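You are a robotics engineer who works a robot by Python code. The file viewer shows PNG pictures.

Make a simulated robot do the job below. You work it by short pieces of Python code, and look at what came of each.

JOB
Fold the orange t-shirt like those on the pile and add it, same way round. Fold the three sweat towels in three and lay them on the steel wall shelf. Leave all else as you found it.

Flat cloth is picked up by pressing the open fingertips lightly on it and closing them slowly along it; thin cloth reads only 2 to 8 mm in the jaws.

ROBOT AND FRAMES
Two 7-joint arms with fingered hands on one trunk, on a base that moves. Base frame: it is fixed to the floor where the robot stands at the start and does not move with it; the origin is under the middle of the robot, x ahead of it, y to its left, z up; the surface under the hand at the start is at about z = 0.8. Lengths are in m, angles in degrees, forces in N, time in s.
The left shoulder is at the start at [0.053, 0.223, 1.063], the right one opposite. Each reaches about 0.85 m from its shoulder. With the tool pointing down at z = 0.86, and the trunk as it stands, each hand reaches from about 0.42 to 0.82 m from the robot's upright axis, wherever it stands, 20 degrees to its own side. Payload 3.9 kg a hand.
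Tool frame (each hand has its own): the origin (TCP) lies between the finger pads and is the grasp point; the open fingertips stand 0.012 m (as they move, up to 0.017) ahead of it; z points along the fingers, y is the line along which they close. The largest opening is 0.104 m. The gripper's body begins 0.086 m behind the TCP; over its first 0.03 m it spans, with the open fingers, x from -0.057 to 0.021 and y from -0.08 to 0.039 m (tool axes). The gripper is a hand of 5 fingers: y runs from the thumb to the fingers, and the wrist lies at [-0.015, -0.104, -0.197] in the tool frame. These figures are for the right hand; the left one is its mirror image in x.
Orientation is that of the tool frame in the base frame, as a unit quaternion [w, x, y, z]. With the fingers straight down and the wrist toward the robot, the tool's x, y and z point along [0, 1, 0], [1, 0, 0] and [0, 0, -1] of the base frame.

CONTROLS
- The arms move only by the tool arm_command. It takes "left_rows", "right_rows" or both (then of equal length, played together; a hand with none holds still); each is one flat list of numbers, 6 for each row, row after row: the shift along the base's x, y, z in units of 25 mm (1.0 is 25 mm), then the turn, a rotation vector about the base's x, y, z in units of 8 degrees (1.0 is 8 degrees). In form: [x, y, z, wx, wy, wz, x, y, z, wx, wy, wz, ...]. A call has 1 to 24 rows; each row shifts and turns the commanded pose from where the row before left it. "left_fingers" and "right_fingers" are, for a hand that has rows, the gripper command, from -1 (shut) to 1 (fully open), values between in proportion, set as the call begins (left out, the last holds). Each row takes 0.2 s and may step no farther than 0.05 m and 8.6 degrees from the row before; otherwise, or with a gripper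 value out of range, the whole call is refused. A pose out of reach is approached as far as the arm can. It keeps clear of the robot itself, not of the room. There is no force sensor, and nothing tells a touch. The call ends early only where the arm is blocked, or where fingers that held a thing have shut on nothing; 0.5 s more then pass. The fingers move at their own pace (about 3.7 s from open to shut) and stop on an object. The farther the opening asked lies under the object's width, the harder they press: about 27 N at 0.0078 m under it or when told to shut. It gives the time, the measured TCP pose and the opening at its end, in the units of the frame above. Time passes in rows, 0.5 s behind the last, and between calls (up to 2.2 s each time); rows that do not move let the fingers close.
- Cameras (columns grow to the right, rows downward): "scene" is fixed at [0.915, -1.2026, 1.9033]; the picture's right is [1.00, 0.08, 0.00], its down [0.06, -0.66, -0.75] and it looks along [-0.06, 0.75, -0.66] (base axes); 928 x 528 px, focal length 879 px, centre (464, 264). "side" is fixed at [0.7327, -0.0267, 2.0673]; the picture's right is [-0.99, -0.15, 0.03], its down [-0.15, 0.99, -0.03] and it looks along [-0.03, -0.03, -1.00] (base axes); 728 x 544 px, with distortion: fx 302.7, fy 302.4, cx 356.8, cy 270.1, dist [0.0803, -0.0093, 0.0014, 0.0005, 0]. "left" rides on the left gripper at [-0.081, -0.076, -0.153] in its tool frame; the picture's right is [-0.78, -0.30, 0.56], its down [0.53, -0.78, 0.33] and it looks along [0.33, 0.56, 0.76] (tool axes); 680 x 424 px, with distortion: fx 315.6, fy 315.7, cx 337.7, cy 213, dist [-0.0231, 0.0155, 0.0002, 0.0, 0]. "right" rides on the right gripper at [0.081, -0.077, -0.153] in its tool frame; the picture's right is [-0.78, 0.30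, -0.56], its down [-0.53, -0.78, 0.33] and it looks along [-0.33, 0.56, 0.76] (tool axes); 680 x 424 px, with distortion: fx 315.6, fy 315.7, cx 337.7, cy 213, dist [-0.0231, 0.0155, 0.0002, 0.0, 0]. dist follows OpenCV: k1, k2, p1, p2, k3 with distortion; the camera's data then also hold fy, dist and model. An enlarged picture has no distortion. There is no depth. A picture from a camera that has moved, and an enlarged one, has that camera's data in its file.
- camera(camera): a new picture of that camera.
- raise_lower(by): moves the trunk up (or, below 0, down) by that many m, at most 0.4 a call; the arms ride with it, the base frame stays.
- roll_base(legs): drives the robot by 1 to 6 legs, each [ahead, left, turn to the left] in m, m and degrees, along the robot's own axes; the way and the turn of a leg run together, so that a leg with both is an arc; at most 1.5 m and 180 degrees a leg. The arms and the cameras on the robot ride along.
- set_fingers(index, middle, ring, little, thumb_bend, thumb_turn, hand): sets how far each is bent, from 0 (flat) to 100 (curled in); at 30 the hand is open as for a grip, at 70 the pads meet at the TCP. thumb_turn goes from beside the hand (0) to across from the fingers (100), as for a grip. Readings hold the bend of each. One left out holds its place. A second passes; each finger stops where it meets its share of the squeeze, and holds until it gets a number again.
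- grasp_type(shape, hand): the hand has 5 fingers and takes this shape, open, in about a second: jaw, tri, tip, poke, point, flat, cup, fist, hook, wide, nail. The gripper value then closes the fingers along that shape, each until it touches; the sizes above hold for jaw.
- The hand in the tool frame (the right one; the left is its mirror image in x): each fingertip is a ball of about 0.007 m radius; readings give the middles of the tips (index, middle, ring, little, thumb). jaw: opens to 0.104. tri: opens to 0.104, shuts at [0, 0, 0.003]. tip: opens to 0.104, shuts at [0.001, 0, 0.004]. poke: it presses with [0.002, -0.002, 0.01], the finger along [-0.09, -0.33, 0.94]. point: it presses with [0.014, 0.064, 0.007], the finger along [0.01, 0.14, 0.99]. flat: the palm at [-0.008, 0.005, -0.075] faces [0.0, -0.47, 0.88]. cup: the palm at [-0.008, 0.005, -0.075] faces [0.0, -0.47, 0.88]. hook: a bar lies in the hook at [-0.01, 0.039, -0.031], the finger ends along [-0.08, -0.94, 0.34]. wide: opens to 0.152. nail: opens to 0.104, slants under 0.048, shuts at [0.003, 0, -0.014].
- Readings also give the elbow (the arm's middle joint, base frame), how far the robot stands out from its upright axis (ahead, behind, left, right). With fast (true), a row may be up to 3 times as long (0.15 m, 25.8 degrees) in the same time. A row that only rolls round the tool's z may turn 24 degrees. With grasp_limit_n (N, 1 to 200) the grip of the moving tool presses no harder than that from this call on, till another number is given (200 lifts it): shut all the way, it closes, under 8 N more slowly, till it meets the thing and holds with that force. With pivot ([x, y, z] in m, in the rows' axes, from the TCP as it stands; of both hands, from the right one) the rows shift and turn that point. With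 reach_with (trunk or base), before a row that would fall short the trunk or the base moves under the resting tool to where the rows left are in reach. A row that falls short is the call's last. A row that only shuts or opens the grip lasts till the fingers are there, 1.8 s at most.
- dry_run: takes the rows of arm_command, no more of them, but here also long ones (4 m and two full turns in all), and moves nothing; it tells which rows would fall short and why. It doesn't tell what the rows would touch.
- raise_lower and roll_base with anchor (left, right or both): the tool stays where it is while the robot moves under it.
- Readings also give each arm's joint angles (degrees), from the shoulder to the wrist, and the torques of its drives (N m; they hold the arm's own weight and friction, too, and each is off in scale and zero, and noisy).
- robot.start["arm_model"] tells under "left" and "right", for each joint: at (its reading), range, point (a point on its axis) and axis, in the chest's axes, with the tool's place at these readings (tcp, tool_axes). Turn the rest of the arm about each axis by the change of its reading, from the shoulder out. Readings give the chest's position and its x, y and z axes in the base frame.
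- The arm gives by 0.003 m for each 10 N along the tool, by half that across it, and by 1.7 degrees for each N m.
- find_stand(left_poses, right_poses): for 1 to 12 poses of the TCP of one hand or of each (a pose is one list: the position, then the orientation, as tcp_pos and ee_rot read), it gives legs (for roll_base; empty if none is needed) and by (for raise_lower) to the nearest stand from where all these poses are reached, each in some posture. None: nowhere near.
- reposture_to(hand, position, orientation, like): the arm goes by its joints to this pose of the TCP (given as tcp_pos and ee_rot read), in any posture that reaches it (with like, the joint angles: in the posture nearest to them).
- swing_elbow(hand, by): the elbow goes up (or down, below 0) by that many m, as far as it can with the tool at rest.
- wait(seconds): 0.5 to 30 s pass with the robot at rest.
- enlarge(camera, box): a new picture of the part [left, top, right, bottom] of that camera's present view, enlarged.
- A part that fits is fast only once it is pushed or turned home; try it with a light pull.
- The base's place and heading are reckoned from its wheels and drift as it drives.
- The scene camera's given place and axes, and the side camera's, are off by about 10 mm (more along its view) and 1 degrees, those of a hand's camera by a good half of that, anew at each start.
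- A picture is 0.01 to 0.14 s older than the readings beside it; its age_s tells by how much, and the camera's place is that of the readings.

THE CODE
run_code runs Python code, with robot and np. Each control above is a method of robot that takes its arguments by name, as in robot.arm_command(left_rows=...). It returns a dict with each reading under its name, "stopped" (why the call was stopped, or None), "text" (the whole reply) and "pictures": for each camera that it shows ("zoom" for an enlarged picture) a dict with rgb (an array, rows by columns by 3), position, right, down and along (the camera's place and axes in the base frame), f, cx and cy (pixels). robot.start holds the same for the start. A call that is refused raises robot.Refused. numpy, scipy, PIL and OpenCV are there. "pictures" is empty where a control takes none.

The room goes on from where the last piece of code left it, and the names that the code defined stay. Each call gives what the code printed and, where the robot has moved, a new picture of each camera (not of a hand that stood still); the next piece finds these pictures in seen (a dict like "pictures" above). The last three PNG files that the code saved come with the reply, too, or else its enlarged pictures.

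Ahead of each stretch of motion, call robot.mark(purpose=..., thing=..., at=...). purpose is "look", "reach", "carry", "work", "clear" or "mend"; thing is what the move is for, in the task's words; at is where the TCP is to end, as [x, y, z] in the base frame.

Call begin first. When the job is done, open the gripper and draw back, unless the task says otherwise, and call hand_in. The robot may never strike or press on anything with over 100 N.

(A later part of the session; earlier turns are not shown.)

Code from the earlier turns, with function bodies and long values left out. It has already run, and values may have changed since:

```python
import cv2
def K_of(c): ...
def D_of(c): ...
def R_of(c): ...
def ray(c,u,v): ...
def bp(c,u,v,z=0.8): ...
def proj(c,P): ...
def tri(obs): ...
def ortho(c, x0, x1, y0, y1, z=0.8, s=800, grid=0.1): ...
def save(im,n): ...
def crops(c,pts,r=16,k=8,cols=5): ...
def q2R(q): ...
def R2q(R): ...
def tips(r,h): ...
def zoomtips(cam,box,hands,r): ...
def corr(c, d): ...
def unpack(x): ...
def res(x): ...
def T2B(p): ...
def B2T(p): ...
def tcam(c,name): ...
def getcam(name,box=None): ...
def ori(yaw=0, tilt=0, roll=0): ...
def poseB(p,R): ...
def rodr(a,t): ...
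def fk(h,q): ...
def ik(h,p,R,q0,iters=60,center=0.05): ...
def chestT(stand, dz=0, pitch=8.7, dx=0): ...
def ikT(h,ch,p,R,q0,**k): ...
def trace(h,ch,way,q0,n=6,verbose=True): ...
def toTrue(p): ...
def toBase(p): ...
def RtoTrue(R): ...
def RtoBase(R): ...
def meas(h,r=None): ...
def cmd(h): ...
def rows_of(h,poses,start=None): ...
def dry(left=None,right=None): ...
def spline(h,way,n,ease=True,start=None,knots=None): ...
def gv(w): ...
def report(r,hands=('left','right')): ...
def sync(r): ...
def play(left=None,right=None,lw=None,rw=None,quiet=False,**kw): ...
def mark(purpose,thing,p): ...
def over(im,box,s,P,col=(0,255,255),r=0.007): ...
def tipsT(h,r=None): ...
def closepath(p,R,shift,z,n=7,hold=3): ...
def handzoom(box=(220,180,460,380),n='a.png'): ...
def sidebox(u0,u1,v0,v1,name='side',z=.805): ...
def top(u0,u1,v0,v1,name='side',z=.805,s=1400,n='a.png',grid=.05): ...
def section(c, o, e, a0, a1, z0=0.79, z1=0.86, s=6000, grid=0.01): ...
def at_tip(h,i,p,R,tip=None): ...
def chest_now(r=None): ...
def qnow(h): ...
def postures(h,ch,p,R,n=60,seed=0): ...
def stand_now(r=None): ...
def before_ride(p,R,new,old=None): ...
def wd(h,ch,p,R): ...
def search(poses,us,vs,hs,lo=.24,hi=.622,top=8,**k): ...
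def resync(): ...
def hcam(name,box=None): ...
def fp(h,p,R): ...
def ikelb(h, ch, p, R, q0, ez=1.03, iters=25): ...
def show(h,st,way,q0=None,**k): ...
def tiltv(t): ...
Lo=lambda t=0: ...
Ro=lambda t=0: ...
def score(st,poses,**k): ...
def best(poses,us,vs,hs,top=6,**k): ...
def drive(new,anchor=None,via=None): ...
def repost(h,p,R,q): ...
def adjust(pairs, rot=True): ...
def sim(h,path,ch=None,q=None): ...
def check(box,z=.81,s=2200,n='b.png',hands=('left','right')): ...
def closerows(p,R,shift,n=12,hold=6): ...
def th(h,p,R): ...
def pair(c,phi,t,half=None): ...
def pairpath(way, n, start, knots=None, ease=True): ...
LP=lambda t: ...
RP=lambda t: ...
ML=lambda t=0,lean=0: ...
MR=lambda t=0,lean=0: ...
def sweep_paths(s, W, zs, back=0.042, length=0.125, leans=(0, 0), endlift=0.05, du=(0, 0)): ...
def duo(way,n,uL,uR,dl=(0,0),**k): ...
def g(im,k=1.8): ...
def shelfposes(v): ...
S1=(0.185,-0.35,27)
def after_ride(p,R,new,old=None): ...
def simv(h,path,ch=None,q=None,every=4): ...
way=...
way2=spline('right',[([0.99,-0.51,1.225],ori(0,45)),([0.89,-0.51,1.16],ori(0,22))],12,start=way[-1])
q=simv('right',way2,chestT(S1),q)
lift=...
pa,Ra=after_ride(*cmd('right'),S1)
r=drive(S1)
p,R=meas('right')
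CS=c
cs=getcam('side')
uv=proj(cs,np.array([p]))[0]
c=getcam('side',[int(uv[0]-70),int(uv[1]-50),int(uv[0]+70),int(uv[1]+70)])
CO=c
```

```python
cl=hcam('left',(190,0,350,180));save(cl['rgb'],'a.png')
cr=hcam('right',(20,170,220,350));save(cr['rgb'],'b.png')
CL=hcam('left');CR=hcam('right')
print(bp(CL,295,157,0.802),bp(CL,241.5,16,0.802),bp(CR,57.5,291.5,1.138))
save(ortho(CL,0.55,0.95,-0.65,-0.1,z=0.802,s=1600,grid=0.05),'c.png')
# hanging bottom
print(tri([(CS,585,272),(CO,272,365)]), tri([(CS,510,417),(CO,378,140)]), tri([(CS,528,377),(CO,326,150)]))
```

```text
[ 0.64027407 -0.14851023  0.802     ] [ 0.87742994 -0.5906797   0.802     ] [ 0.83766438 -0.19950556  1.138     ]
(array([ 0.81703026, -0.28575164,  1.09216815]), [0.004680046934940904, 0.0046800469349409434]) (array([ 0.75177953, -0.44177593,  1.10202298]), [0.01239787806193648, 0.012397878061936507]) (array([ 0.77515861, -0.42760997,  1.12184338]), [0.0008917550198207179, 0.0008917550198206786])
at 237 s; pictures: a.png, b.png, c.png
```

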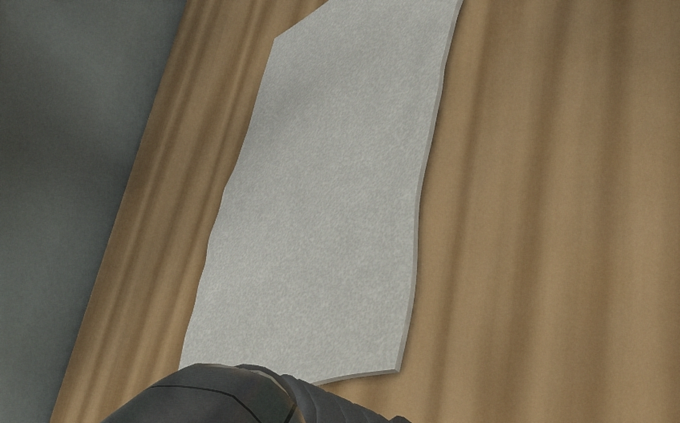

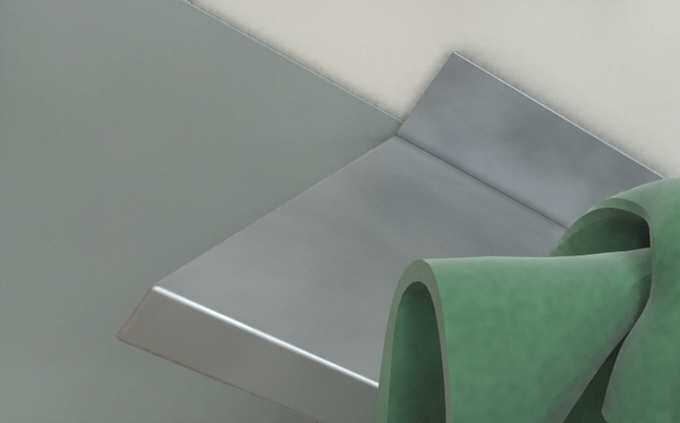

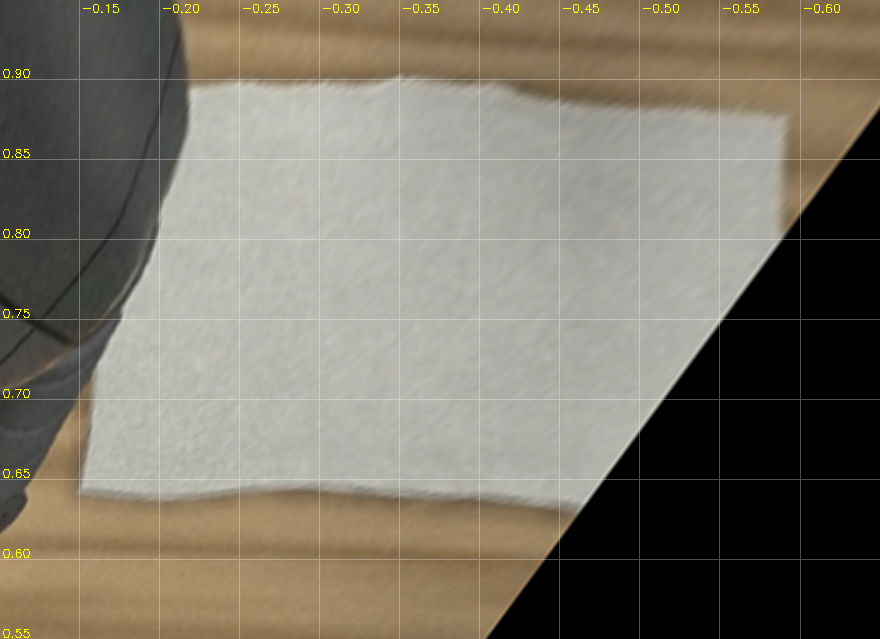

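```python
adjust([((0.640,-0.1485),(0.636,-0.1455)),((0.8377,-0.1995),(0.829,-0.195))],rot=False);resync()
print(cmd('right')[0],stand_now())
way=spline('right',[([0.775,-0.325,1.335],ori(4,58)),([0.90,-0.305,1.35],ori(8,58)),([1.045,-0.295,1.325],ori(10,58))],13)
q=simv('right',way)
way2=spline('right',[([1.02,-0.296,1.29],ori(9,52)),([0.965,-0.30,1.235],ori(5,35)),([0.927,-0.306,1.165],ori(-2,8))],14,start=way[-1])
q=simv('right',way2,q=q)
d=robot.dry_run(right_rows=rows_of('right',way)[0]);print(d['text'][:200])
if 'every row' in d['text']:
    mark('carry','green sweat towel',way[-1][0])
    r=play(right=way,grasp_limit_n=9)
    print(r['right_fingertips'])
    def views(p,ws=(150,50,190),wo=(70,50,70)):
        cs=getcam('scene');uv=proj(cs,np.array([p]))[0]
        A=getcam('scene',[max(0,int(uv[0]-ws[0])),max(0,int(uv[1]-ws[1])),min(928,int(uv[0]+ws[0])),min(528,int(uv[1]+ws[2]))]); save(A['rgb'],'b.png')
        cs=getcam('side');uv=proj(cs,np.array([p]))[0]
        B=getcam('side',[int(uv[0]-wo[0]),int(uv[1]-wo[1]),int(uv[0]+wo[0]),int(uv[1]+wo[2])]); save(B['rgb'],'c.png');return A,B
    CS,CO=views(meas('right')[0])
```

```text
OFF [-0.0268  0.0121  0.2449]
[ 0.73723957 -0.33486296  1.259     ] [ 0.18036679 -0.35206771 27.12494224]
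0 r [ 0.742 -0.333  1.277] e 0.000 [ 142.   47.  -90.  122.   35. -103.   79.] elb [ 0.59 -0.64  1.23] wr [ 0.52 -0.36  1.29]
4 r [ 0.806 -0.319  1.342] e 0.000 [141.  44. -88. 103.  35. -88.  68.] elb [ 0.59 -0.63  1.23] wr [ 0.59 -0.35  1.36]
8 r [ 0.949 -0.3    1.347] e 0.000 [132.  38. -88.  74.  31. -61.  60.] elb [ 0.62 -0.59  1.21] wr [ 0.73 -0.35  1.36]
12 r [ 1.045 -0.295  1.325] e 0.000 [125.  29. -87.  46.  33. -42.  53.] elb [ 0.63 -0.53  1.2 ] wr [ 0.83 -0.35  1.34]
0 r [ 1.039 -0.295  1.316] e 0.000 [125.  30. -87.  50.  33. -44.  54.] elb [ 0.63 -0.54  1.2 ] wr [ 0.82 -0.35  1.34]
4 r [ 0.995 -0.297  1.265] e 0.000 [125.  35. -86.  64.  39. -61.  54.] elb [ 0.63 -0.56  1.19] wr [ 0.79 -0.34  1.33]
8 r [ 0.949 -0.302  1.211] e 0.000 [125.  33. -84.  65.  51. -79.  52.] elb [ 0.63 -0.55  1.2 ] wr [ 0.77 -0.33  1.34]
12 r [ 0.929 -0.305  1.171] e 0.000 [125.  29. -83.  56.  60. -90.  49.] elb [ 0.63 -0.53  1.2 ] wr [ 0.79 -0.32  1.35]
13 r [ 0.927 -0.306  1.165] e 0.000 [124.  28. -83.  53.  61. -91.  48.] elb [ 0.63 -0.52  1.2 ] wr [ 0.8  -0.32  1.35]
every row is in reach
right fingertips at the last pose, as now bent (base frame): [[1.106, -0.149, 1.327], [1.112, -0.165, 1.326], [1.111, -0.182, 1.325], [1.107, -0.2, 1.333], [1.096, -0.159, 1.308]
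{"right joints allow a turn about the tool's z of": [40.0, -20.0]}
t 240.0 stopped None base [0.2558, -0.3319, 35.1] chest [0.2687, -0.3199, 1.0706]
r tcp [ 1.044  -0.2953  1.3257] dev mm [-1.  -0.3  0.7] ang [ 0.2  0.  -0. ] w 0.0 tipz [1.3268 1.3251 1.3258 1.3339 1.3067] elb [ 0.63 -0.53  1.21] 
   q [127.3, 29.6, -91.7, 47.2, 34.8, -41.0, 55.3] tq [19.29, -1.55, 5.65, -1.49, -0.82, 0.78, -0.27]
[[0.0079, 0.0038, 0.0041], [-0.0119, 0.0028, 0.0056], [-0.0272, 0.0001, -0.0002], [-0.0425, 0.002, -0.0125], [0.0, -0.0196, 0.0044]]
at 241 s; pictures: scene, right, side, b.png, c.png
```

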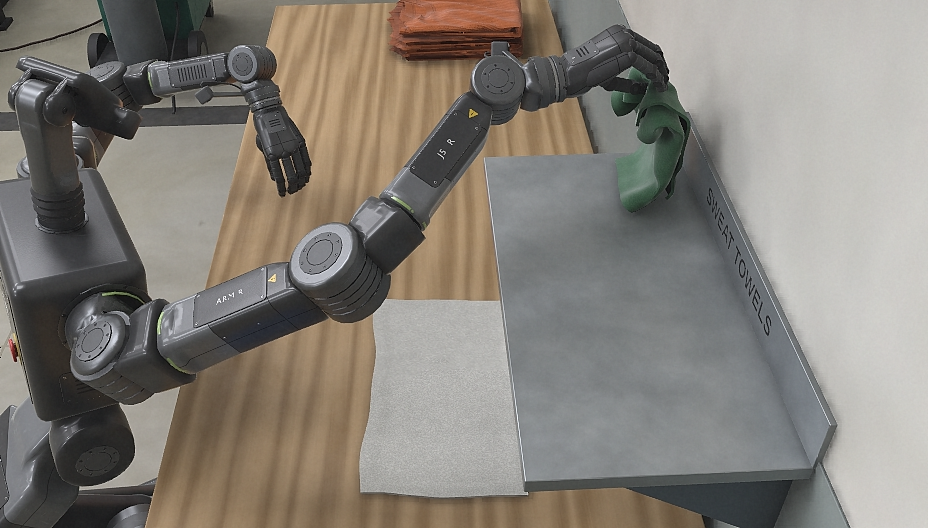

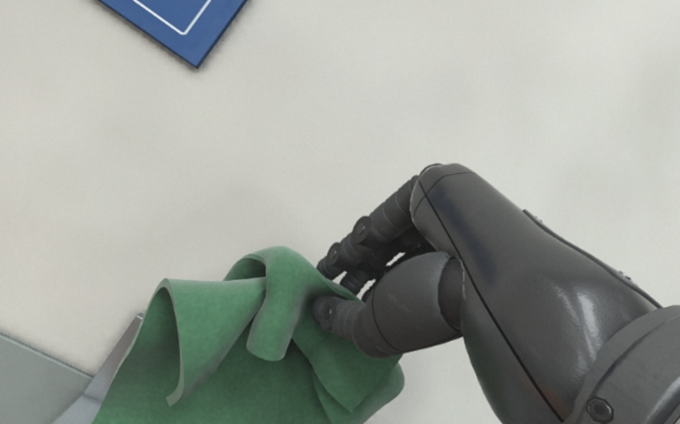

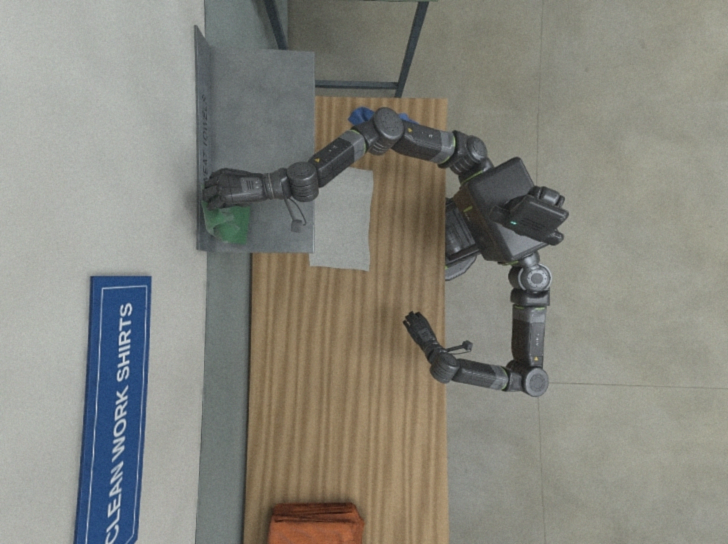

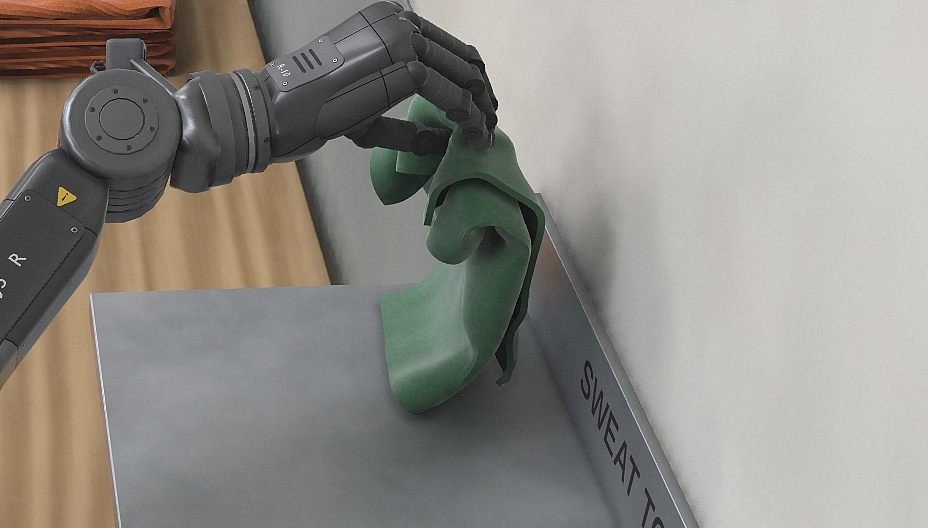

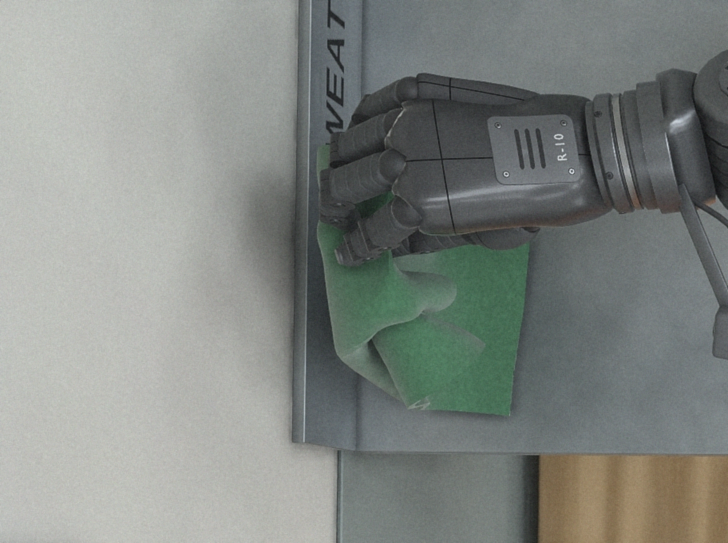

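```python
print(bp(CS,382,297,1.141),bp(CS,415,413,1.141),bp(CO,511,415,1.141),bp(CO,530,243,1.141))
p,R=meas('right')
save(np.hstack([section(CS,[0,v,0],[1,0,0],0.95,1.15,1.12,1.38,s=2800,grid=0.02) for v in(-0.37,-0.23)]),'a.png')
c=hcam('right',(80,220,420,424));save(np.clip(c['rgb']*1.5,0,255).astype(np.uint8),'b.png')
c=getcam('scene',[590,50,720,220]);save(np.clip(c['rgb']*1.4,0,255).astype(np.uint8),'c.png')
```

```text
[ 1.02938966 -0.21785542  1.141     ] [ 1.02588331 -0.35100645  1.141     ] [ 1.02556894 -0.21797441  1.141     ] [ 1.01464484 -0.33136011  1.141     ]
at 241 s; pictures: a.png, b.png, c.png
```

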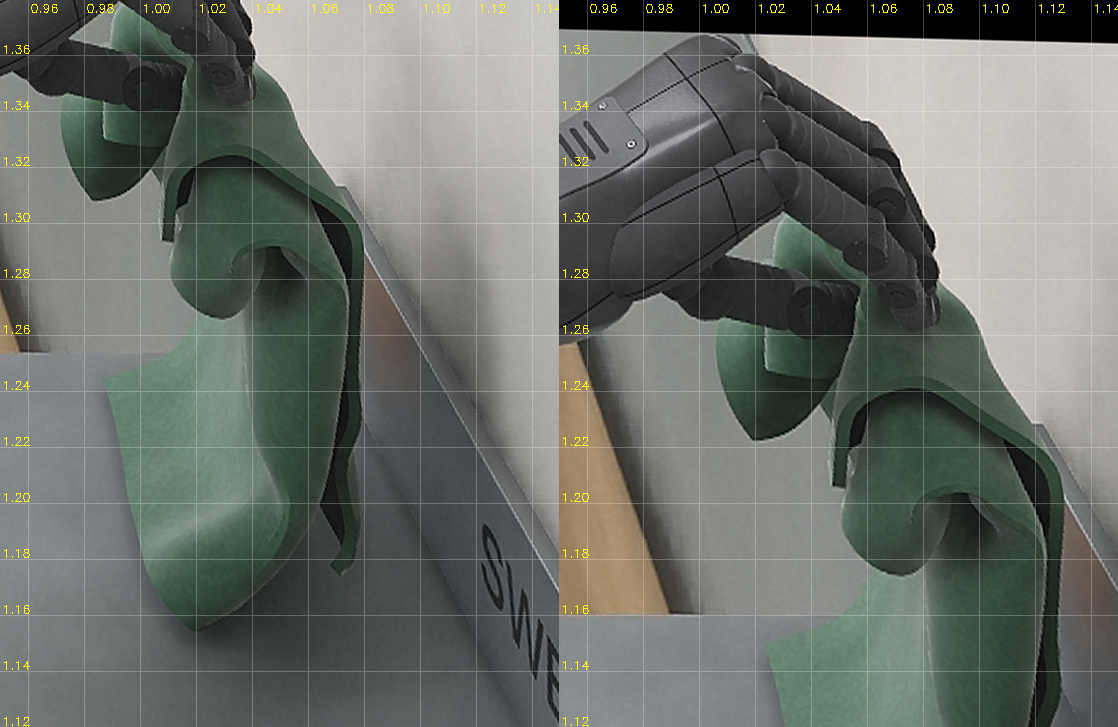

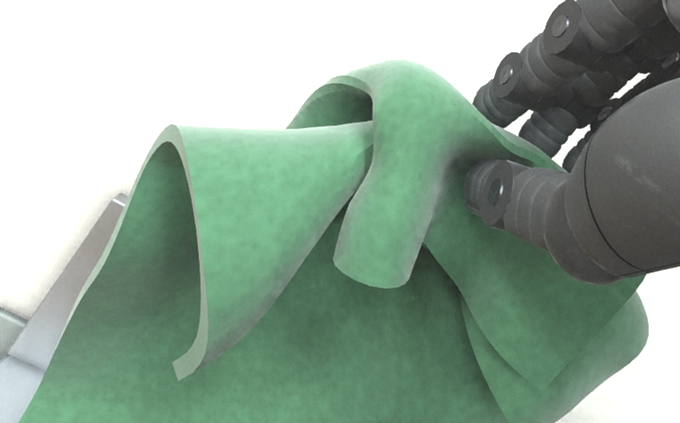

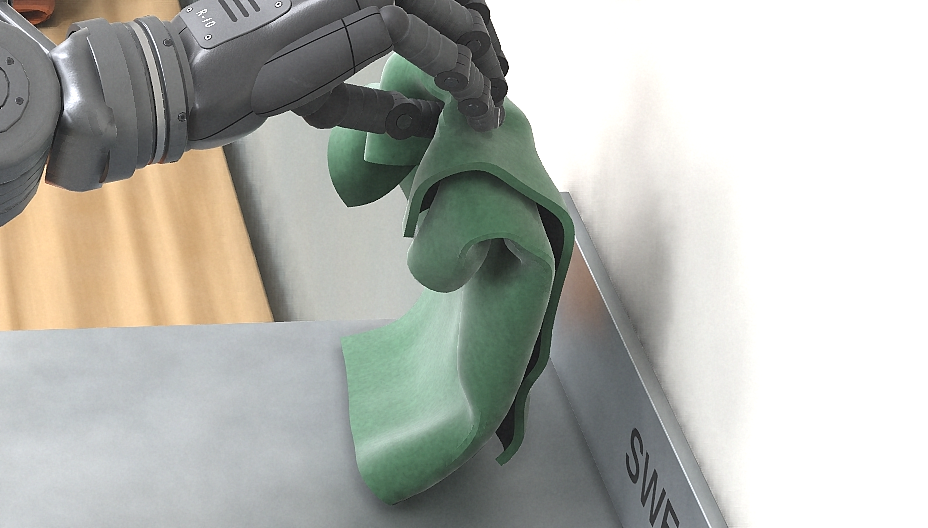

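```python
way=spline('right',[([1.058,-0.313,1.378],ori(6,72))],6)
q=simv('right',way)
d=robot.dry_run(right_rows=rows_of('right',way)[0]);print(d['text'][:100])
if 'every row' in d['text']:
    mark('mend','green sweat towel',way[-1][0])
    r=play(right=way)
    print(r['right_fingertips'])
    CS,CO=views(meas('right')[0],ws=(150,40,210))
```

```text
0 r [ 1.046 -0.297  1.331] e 0.000 [127.  29. -91.  46.  32. -40.  57.] elb [ 0.63 -0.53  1.21] wr [ 0.83 -0.35  1.34]
4 r [ 1.057 -0.311  1.372] e 0.000 [126.  28. -90.  42.  14. -36.  69.] elb [ 0.63 -0.52  1.2 ] wr [ 0.84 -0.35  1.34]
5 r [ 1.058 -0.313  1.378] e 0.000 [126.  27. -89.  41.  11. -35.  70.] elb [ 0.63 -0.52  1.2 ] wr [ 0.84 -0.35  1.34]
every row is in reach
right fingertips at the last pose, as now bent (base frame): [[1.121, -0.163, 
{"right joints allow a turn about the tool's z of": [40.0, -20.0]}
t 243.2 stopped None base [0.2558, -0.3319, 35.1] chest [0.2689, -0.3198, 1.0705]
r tcp [ 1.0563 -0.3134  1.3786] dev mm [-1.7 -0.4  0.6] ang [-0.1  0.2  0.1] w 0.0 tipz [1.3807 1.3795 1.3788 1.3845 1.3604] elb [ 0.63 -0.52  1.2 ] 
   q [126.3, 28.0, -90.1, 42.4, 12.5, -35.0, 70.1] tq [20.44, -1.54, 4.84, -0.89, -0.68, 0.42, -0.3]
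[[0.0078, 0.0038, 0.0047], [-0.0119, 0.0028, 0.0056], [-0.0272, 0.0001, -0.0002], [-0.0425, 0.002, -0.0125], [0.0002, -0.018, 0.0035]]
at 244 s; pictures: scene, right, side, b.png, c.png
```

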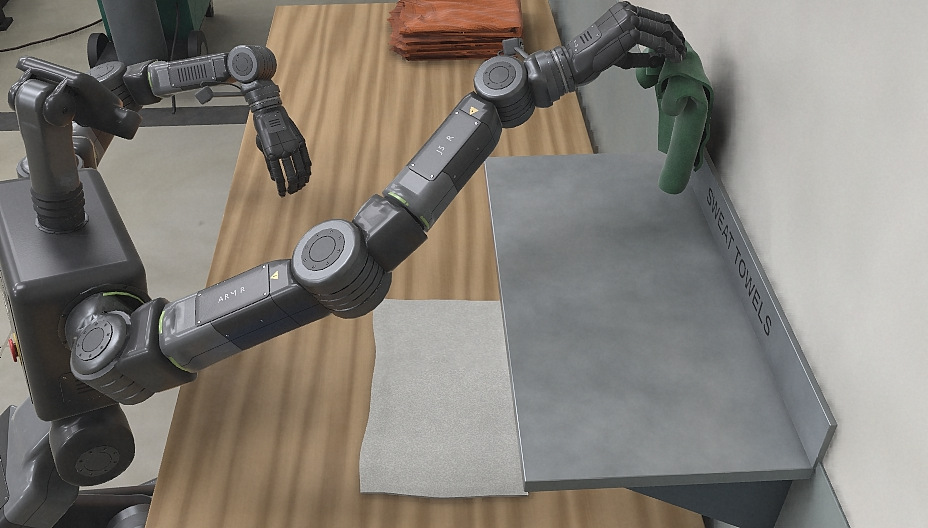

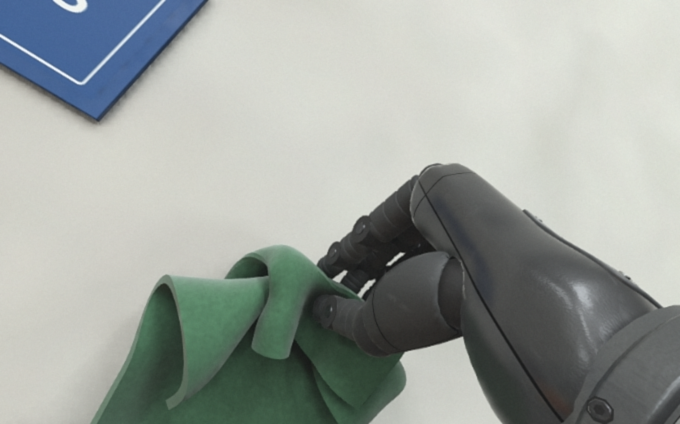

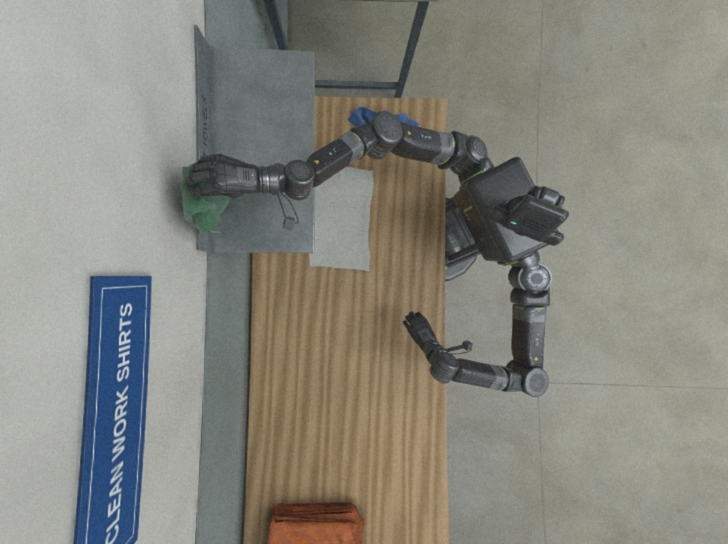

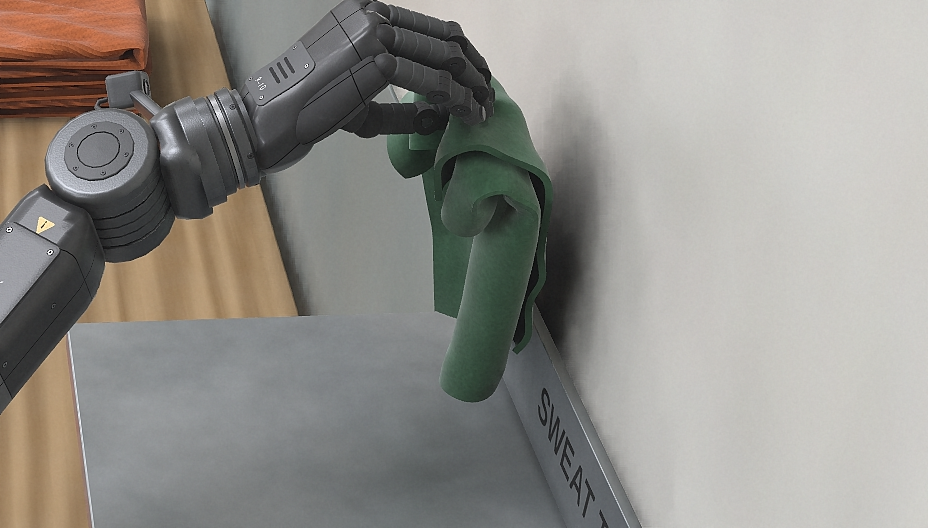

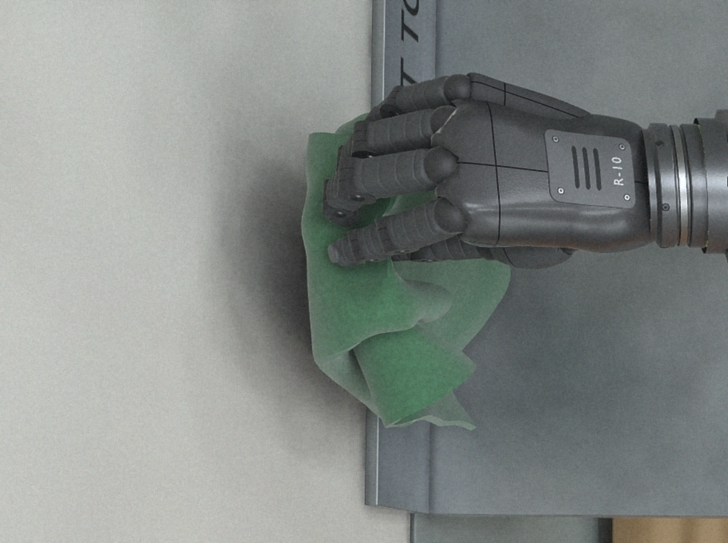

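```python
print(tri([(CS,436,311),(CO,473,428)]))
for z in(1.15,1.16,1.17): print(bp(CS,470,401,z),bp(CS,441,385,z+0.01),bp(CS,500,385,z+0.01),bp(CS,516,352,z+0.02),bp(CO,510,275,z))
print(tri([(CS,408,177),(CO,476,368)]))
```

```text
(array([ 1.08459849, -0.24539594,  1.17149148]), [0.0008537506055454355, 0.0008537506055453322])
[ 1.09257134 -0.32416288  1.15      ] [ 1.07248341 -0.31843588  1.16      ] [ 1.1124047  -0.32060369  1.16      ] [ 1.12779269 -0.2967177   1.17      ] [ 1.07205399 -0.3478975   1.15      ]
[ 1.08777968 -0.33765587  1.16      ] [ 1.06789986 -0.33219036  1.17      ] [ 1.10727802 -0.33432867  1.17      ] [ 1.12238305 -0.31096144  1.18      ] [ 1.06820526 -0.3454585   1.16      ]
[ 1.08298802 -0.35114886  1.17      ] [ 1.0633163  -0.34594483  1.18      ] [ 1.10215133 -0.34805366  1.18      ] [ 1.11697341 -0.32520519  1.19      ] [ 1.06435652 -0.34301949  1.17      ]
(array([ 1.04084604, -0.2633519 ,  1.28720788]), [0.003576126170073416, 0.0035761261700732612])
at 244 s; pictures: none, as the robot has not moved
```

```python
way=spline('right',[([1.061,-0.313,1.343],ori(5,70)),([1.03,-0.313,1.328],ori(5,63)),([0.99,-0.313,1.302],ori(4,52)),([0.95,-0.313,1.262],ori(2,37)),([0.915,-0.313,1.212],ori(0,20)),([0.893,-0.313,1.164],ori(-2,4))],20)
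q=simv('right',way)
d=robot.dry_run(right_rows=rows_of('right',way)[0]);print(d['text'][:100])
if 'every row' in d['text']:
    mark('carry','green sweat towel',way[-1][0])
    r=play(right=way)
    print(r['right_fingertips'])
    CS=getcam('scene',[470,130,730,290]);save(CS['rgb'],'b.png')
    top(0.8,1.15,-0.45,-0.17,'side',z=1.148,s=2400,n='c.png')
    c=hcam('right',(150,100,480,424));save(np.clip(c['rgb']*1.3,0,255).astype(np.uint8),'a.png')
```

```text
0 r [ 1.06  -0.313  1.363] e 0.000 [125.  28. -90.  44.  10. -36.  72.] elb [ 0.63 -0.53  1.2 ] wr [ 0.84 -0.35  1.33]
4 r [ 1.028 -0.313  1.327] e 0.000 [125.  34. -89.  58.  20. -49.  65.] elb [ 0.63 -0.56  1.19] wr [ 0.81 -0.35  1.33]
8 r [ 0.973 -0.313  1.287] e 0.000 [128.  36. -86.  68.  37. -68.  56.] elb [ 0.63 -0.57  1.2 ] wr [ 0.76 -0.34  1.35]
12 r [ 0.928 -0.313  1.234] e 0.000 [128.  34. -83.  68.  50. -84.  53.] elb [ 0.63 -0.56  1.21] wr [ 0.75 -0.33  1.36]
16 r [ 0.902 -0.313  1.187] e 0.000 [126.  32. -82.  64.  60. -94.  52.] elb [ 0.63 -0.55  1.2 ] wr [ 0.76 -0.33  1.36]
19 r [ 0.893 -0.313  1.164] e 0.000 [125.  31. -82.  60.  64. -97.  51.] elb [ 0.63 -0.54  1.2 ] wr [ 0.77 -0.32  1.35]
every row is in reach
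right fingertips at the last pose, as now bent (base frame): [[0.958, -0.187, 
{"right joints allow a turn about the tool's z of": [50.0, -80.0]}
t 249.6 stopped None base [0.2558, -0.3319, 35.1] chest [0.2686, -0.3196, 1.0695]
r tcp [ 0.8908 -0.3134  1.1663] dev mm [-2.2 -0.4  2.3] ang [ 0.  -0.3 -0.3] w 0.0 tipz [1.1625 1.162  1.1665 1.1789 1.161 ] elb [ 0.62 -0.55  1.21] 
   q [128.1, 31.7, -86.3, 61.1, 67.8, -95.4, 52.2] tq [15.62, -1.41, 4.81, -1.48, -0.14, 0.01, -0.3]
[[0.0069, 0.0017, 0.0039], [-0.0127, 0.0017, 0.0044], [-0.0265, -0.0009, -0.0003], [-0.0425, 0.002, -0.0125], [-0.0014, -0.0184, 0.0039]]
at 250 s; pictures: scene, right, side, b.png, c.png, a.png
```

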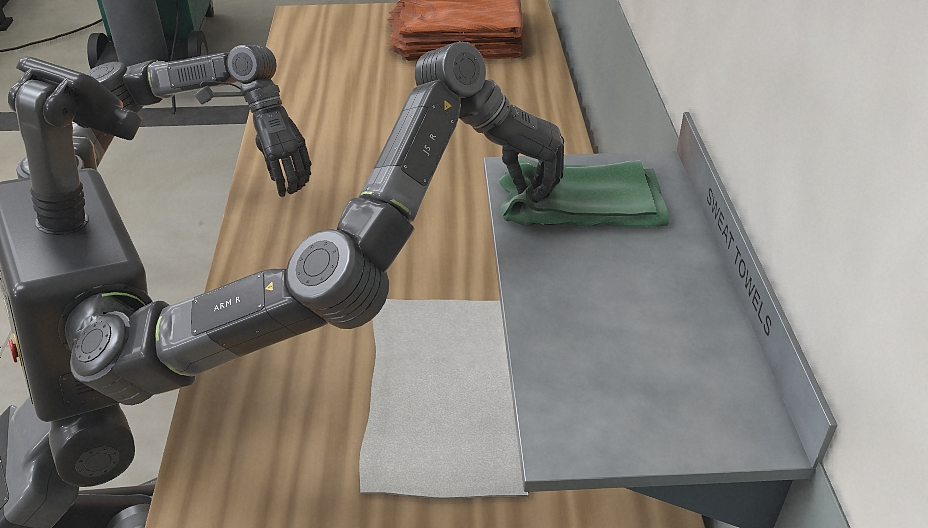

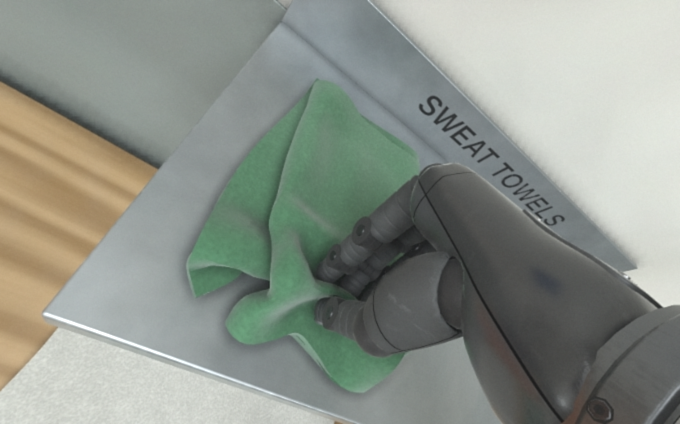

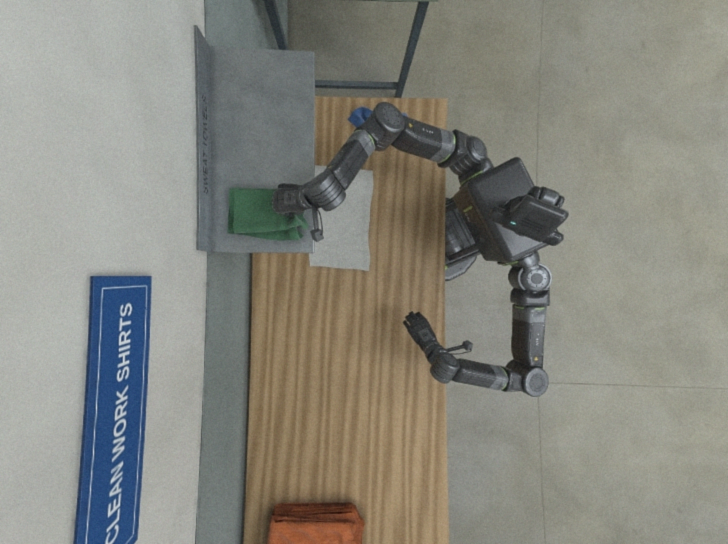

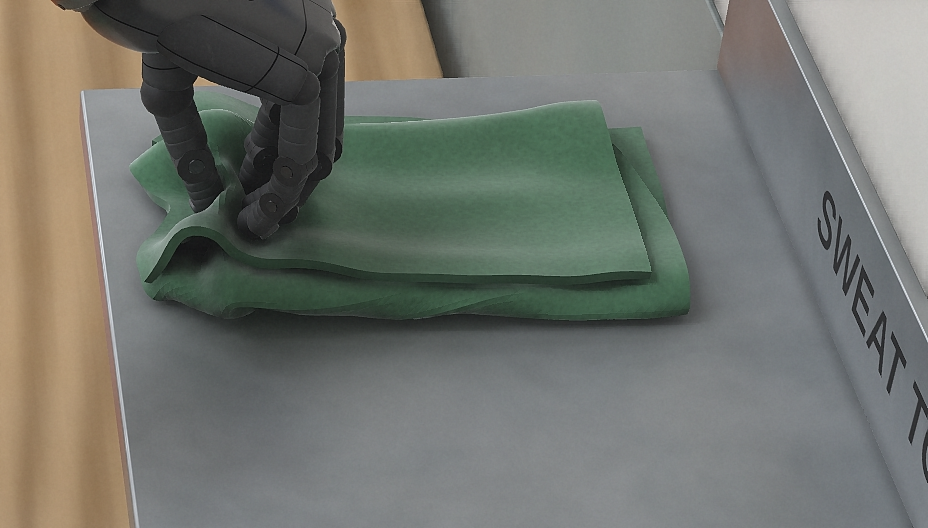

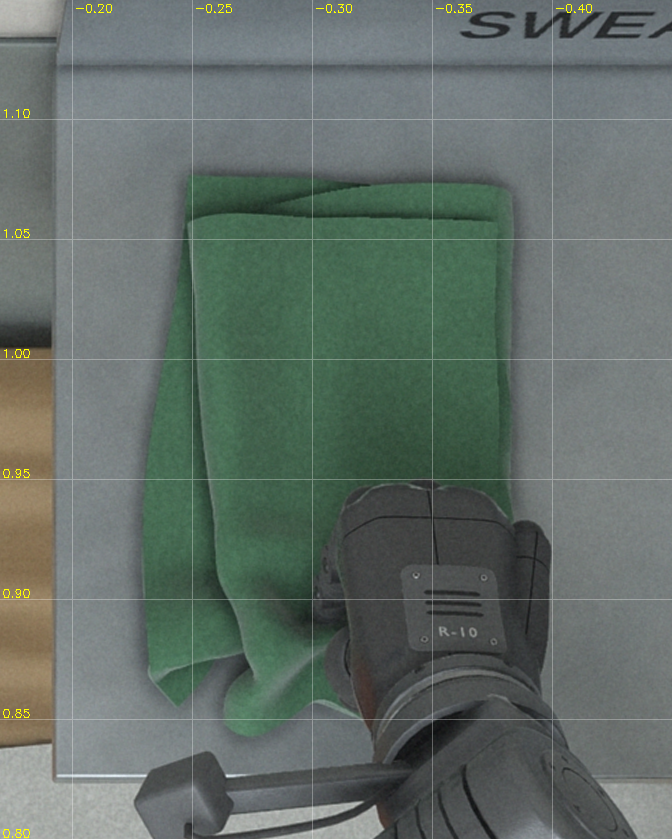

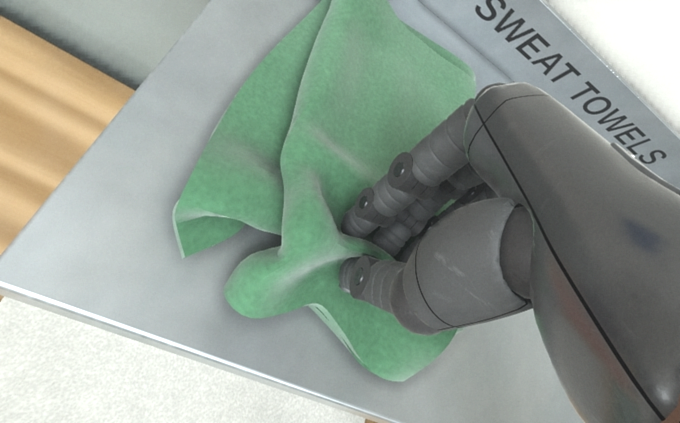

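```python
c=getcam('scene',[490,170,570,235]);save(np.clip(c['rgb']*1.7,0,255).astype(np.uint8),'b.png')
c=hcam('right',(170,220,420,410));save(cv2.resize(np.clip(c['rgb']*1.4,0,255).astype(np.uint8),None,fx=1.6,fy=1.6,interpolation=cv2.INTER_CUBIC),'a.png')
check((0.80,1.12,-0.42,-0.19),z=1.148,s=2800,n='c.png',hands=('right',))
```

```text
at 250 s; pictures: b.png, a.png, c.png
```

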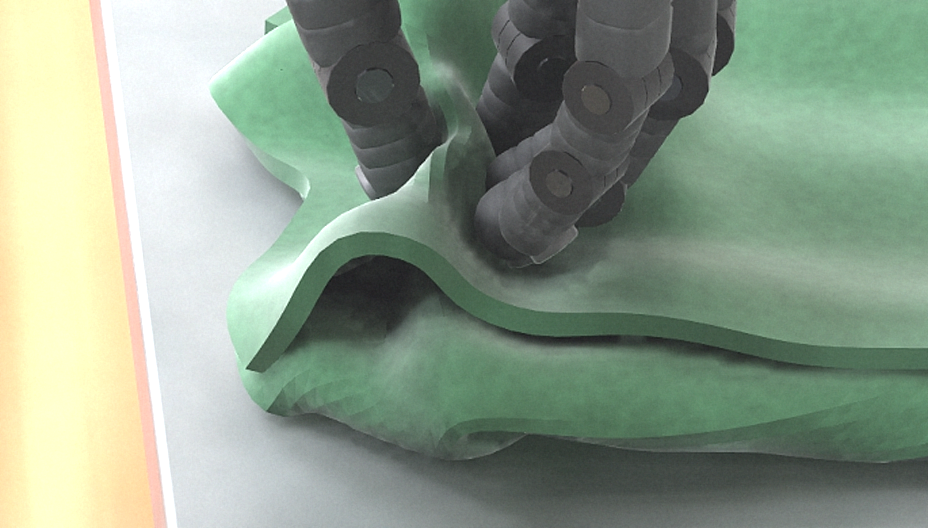

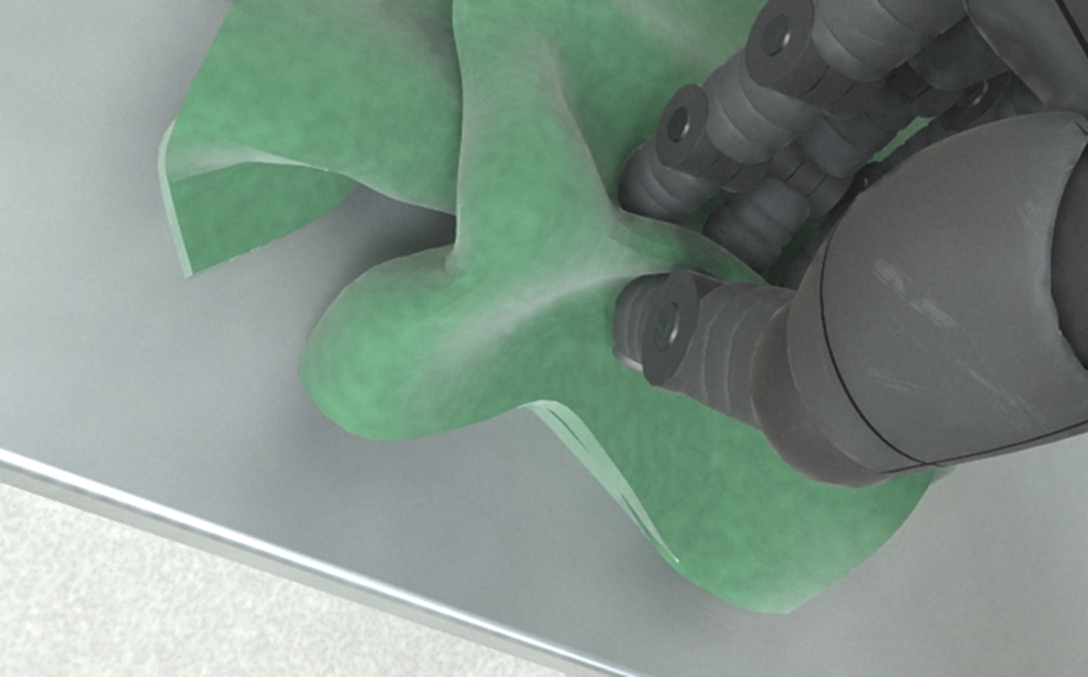

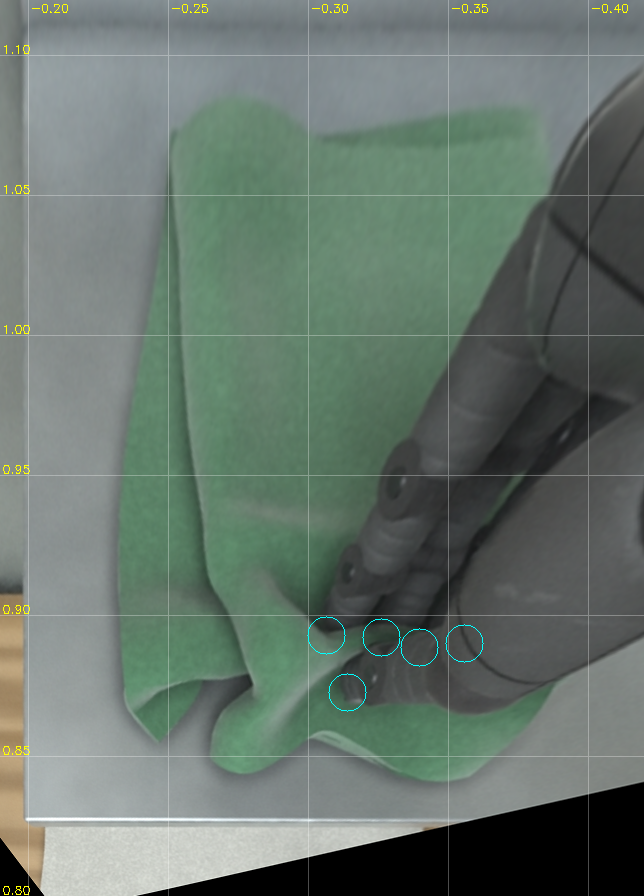

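```python
way=spline('right',[([0.888,-0.313,1.19],ori(-2,0)),([0.882,-0.313,1.21],ori(-2,-4)),([0.888,-0.313,1.198],ori(-2,-4)),([0.907,-0.313,1.181],ori(-2,-2)),([0.917,-0.313,1.16],ori(-2,0))],14,knots=[0,.2,.4,.55,.78,1])
q=simv('right',way,every=3)
d=robot.dry_run(right_rows=rows_of('right',way)[0]);print(d['text'][:100])
if 'every row' in d['text']:
    mark('mend','green sweat towel',way[-1][0])
    r=play(right=way)
    print(r['right_fingertips'])
    CS=getcam('scene',[470,130,730,290]);save(CS['rgb'],'b.png')
    top(0.8,1.15,-0.45,-0.17,'side',z=1.148,s=2400,n='c.png')
    c=hcam('right',(170,200,440,410));save(cv2.resize(np.clip(c['rgb']*1.4,0,255).astype(np.uint8),None,fx=1.5,fy=1.5,interpolation=cv2.INTER_CUBIC),'a.png')
```

```text
0 r [ 0.892 -0.313  1.17 ] e 0.000 [128.  30. -86.  58.  69. -96.  50.] elb [ 0.63 -0.54  1.21] wr [ 0.78 -0.32  1.36]
3 r [ 0.887 -0.313  1.194] e 0.000 [131.  25. -86.  47.  71. -99.  44.] elb [ 0.62 -0.52  1.23] wr [ 0.78 -0.32  1.39]
6 r [ 0.885 -0.313  1.203] e 0.000 [ 132.   21.  -86.   38.   73. -100.   40.] elb [ 0.61 -0.49  1.24] wr [ 0.79 -0.32  1.41]
9 r [ 0.906 -0.313  1.182] e 0.000 [129.  22. -87.  39.  71. -96.  40.] elb [ 0.62 -0.5   1.22] wr [ 0.81 -0.32  1.38]
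12 r [ 0.916 -0.313  1.164] e 0.000 [127.  25. -87.  44.  70. -94.  43.] elb [ 0.62 -0.51  1.21] wr [ 0.81 -0.32  1.36]
13 r [ 0.917 -0.313  1.16 ] e 0.000 [127.  26. -87.  45.  70. -93.  44.] elb [ 0.63 -0.51  1.21] wr [ 0.81 -0.32  1.36]
every row is in reach
right fingertips at the last pose, as now bent (base frame): [[0.98, -0.185, 1
{"right joints allow a turn about the tool's z of": [30.0, -60.0]}
t 252.9 stopped None base [0.2558, -0.332, 35.1] chest [0.2662, -0.3208, 1.0709]
r tcp [ 0.9129 -0.3148  1.1679] dev mm [-4.1 -1.8  7.9] ang [-0.1  0.1  0. ] w 0.0 tipz [1.164  1.1628 1.1682 1.1805 1.1636] elb [ 0.62 -0.51  1.21] 
   q [127.4, 25.4, -86.5, 44.4, 70.0, -93.9, 42.6] tq [10.35, -1.46, 2.35, -0.74, 0.47, -0.07, -0.29]
[[0.0069, 0.0017, 0.0039], [-0.0123, 0.0012, 0.0051], [-0.0265, -0.0009, -0.0003], [-0.0425, 0.002, -0.0125], [-0.0004, -0.0173, 0.0043]]
at 253 s; pictures: scene, right, side, b.png, c.png, a.png
```

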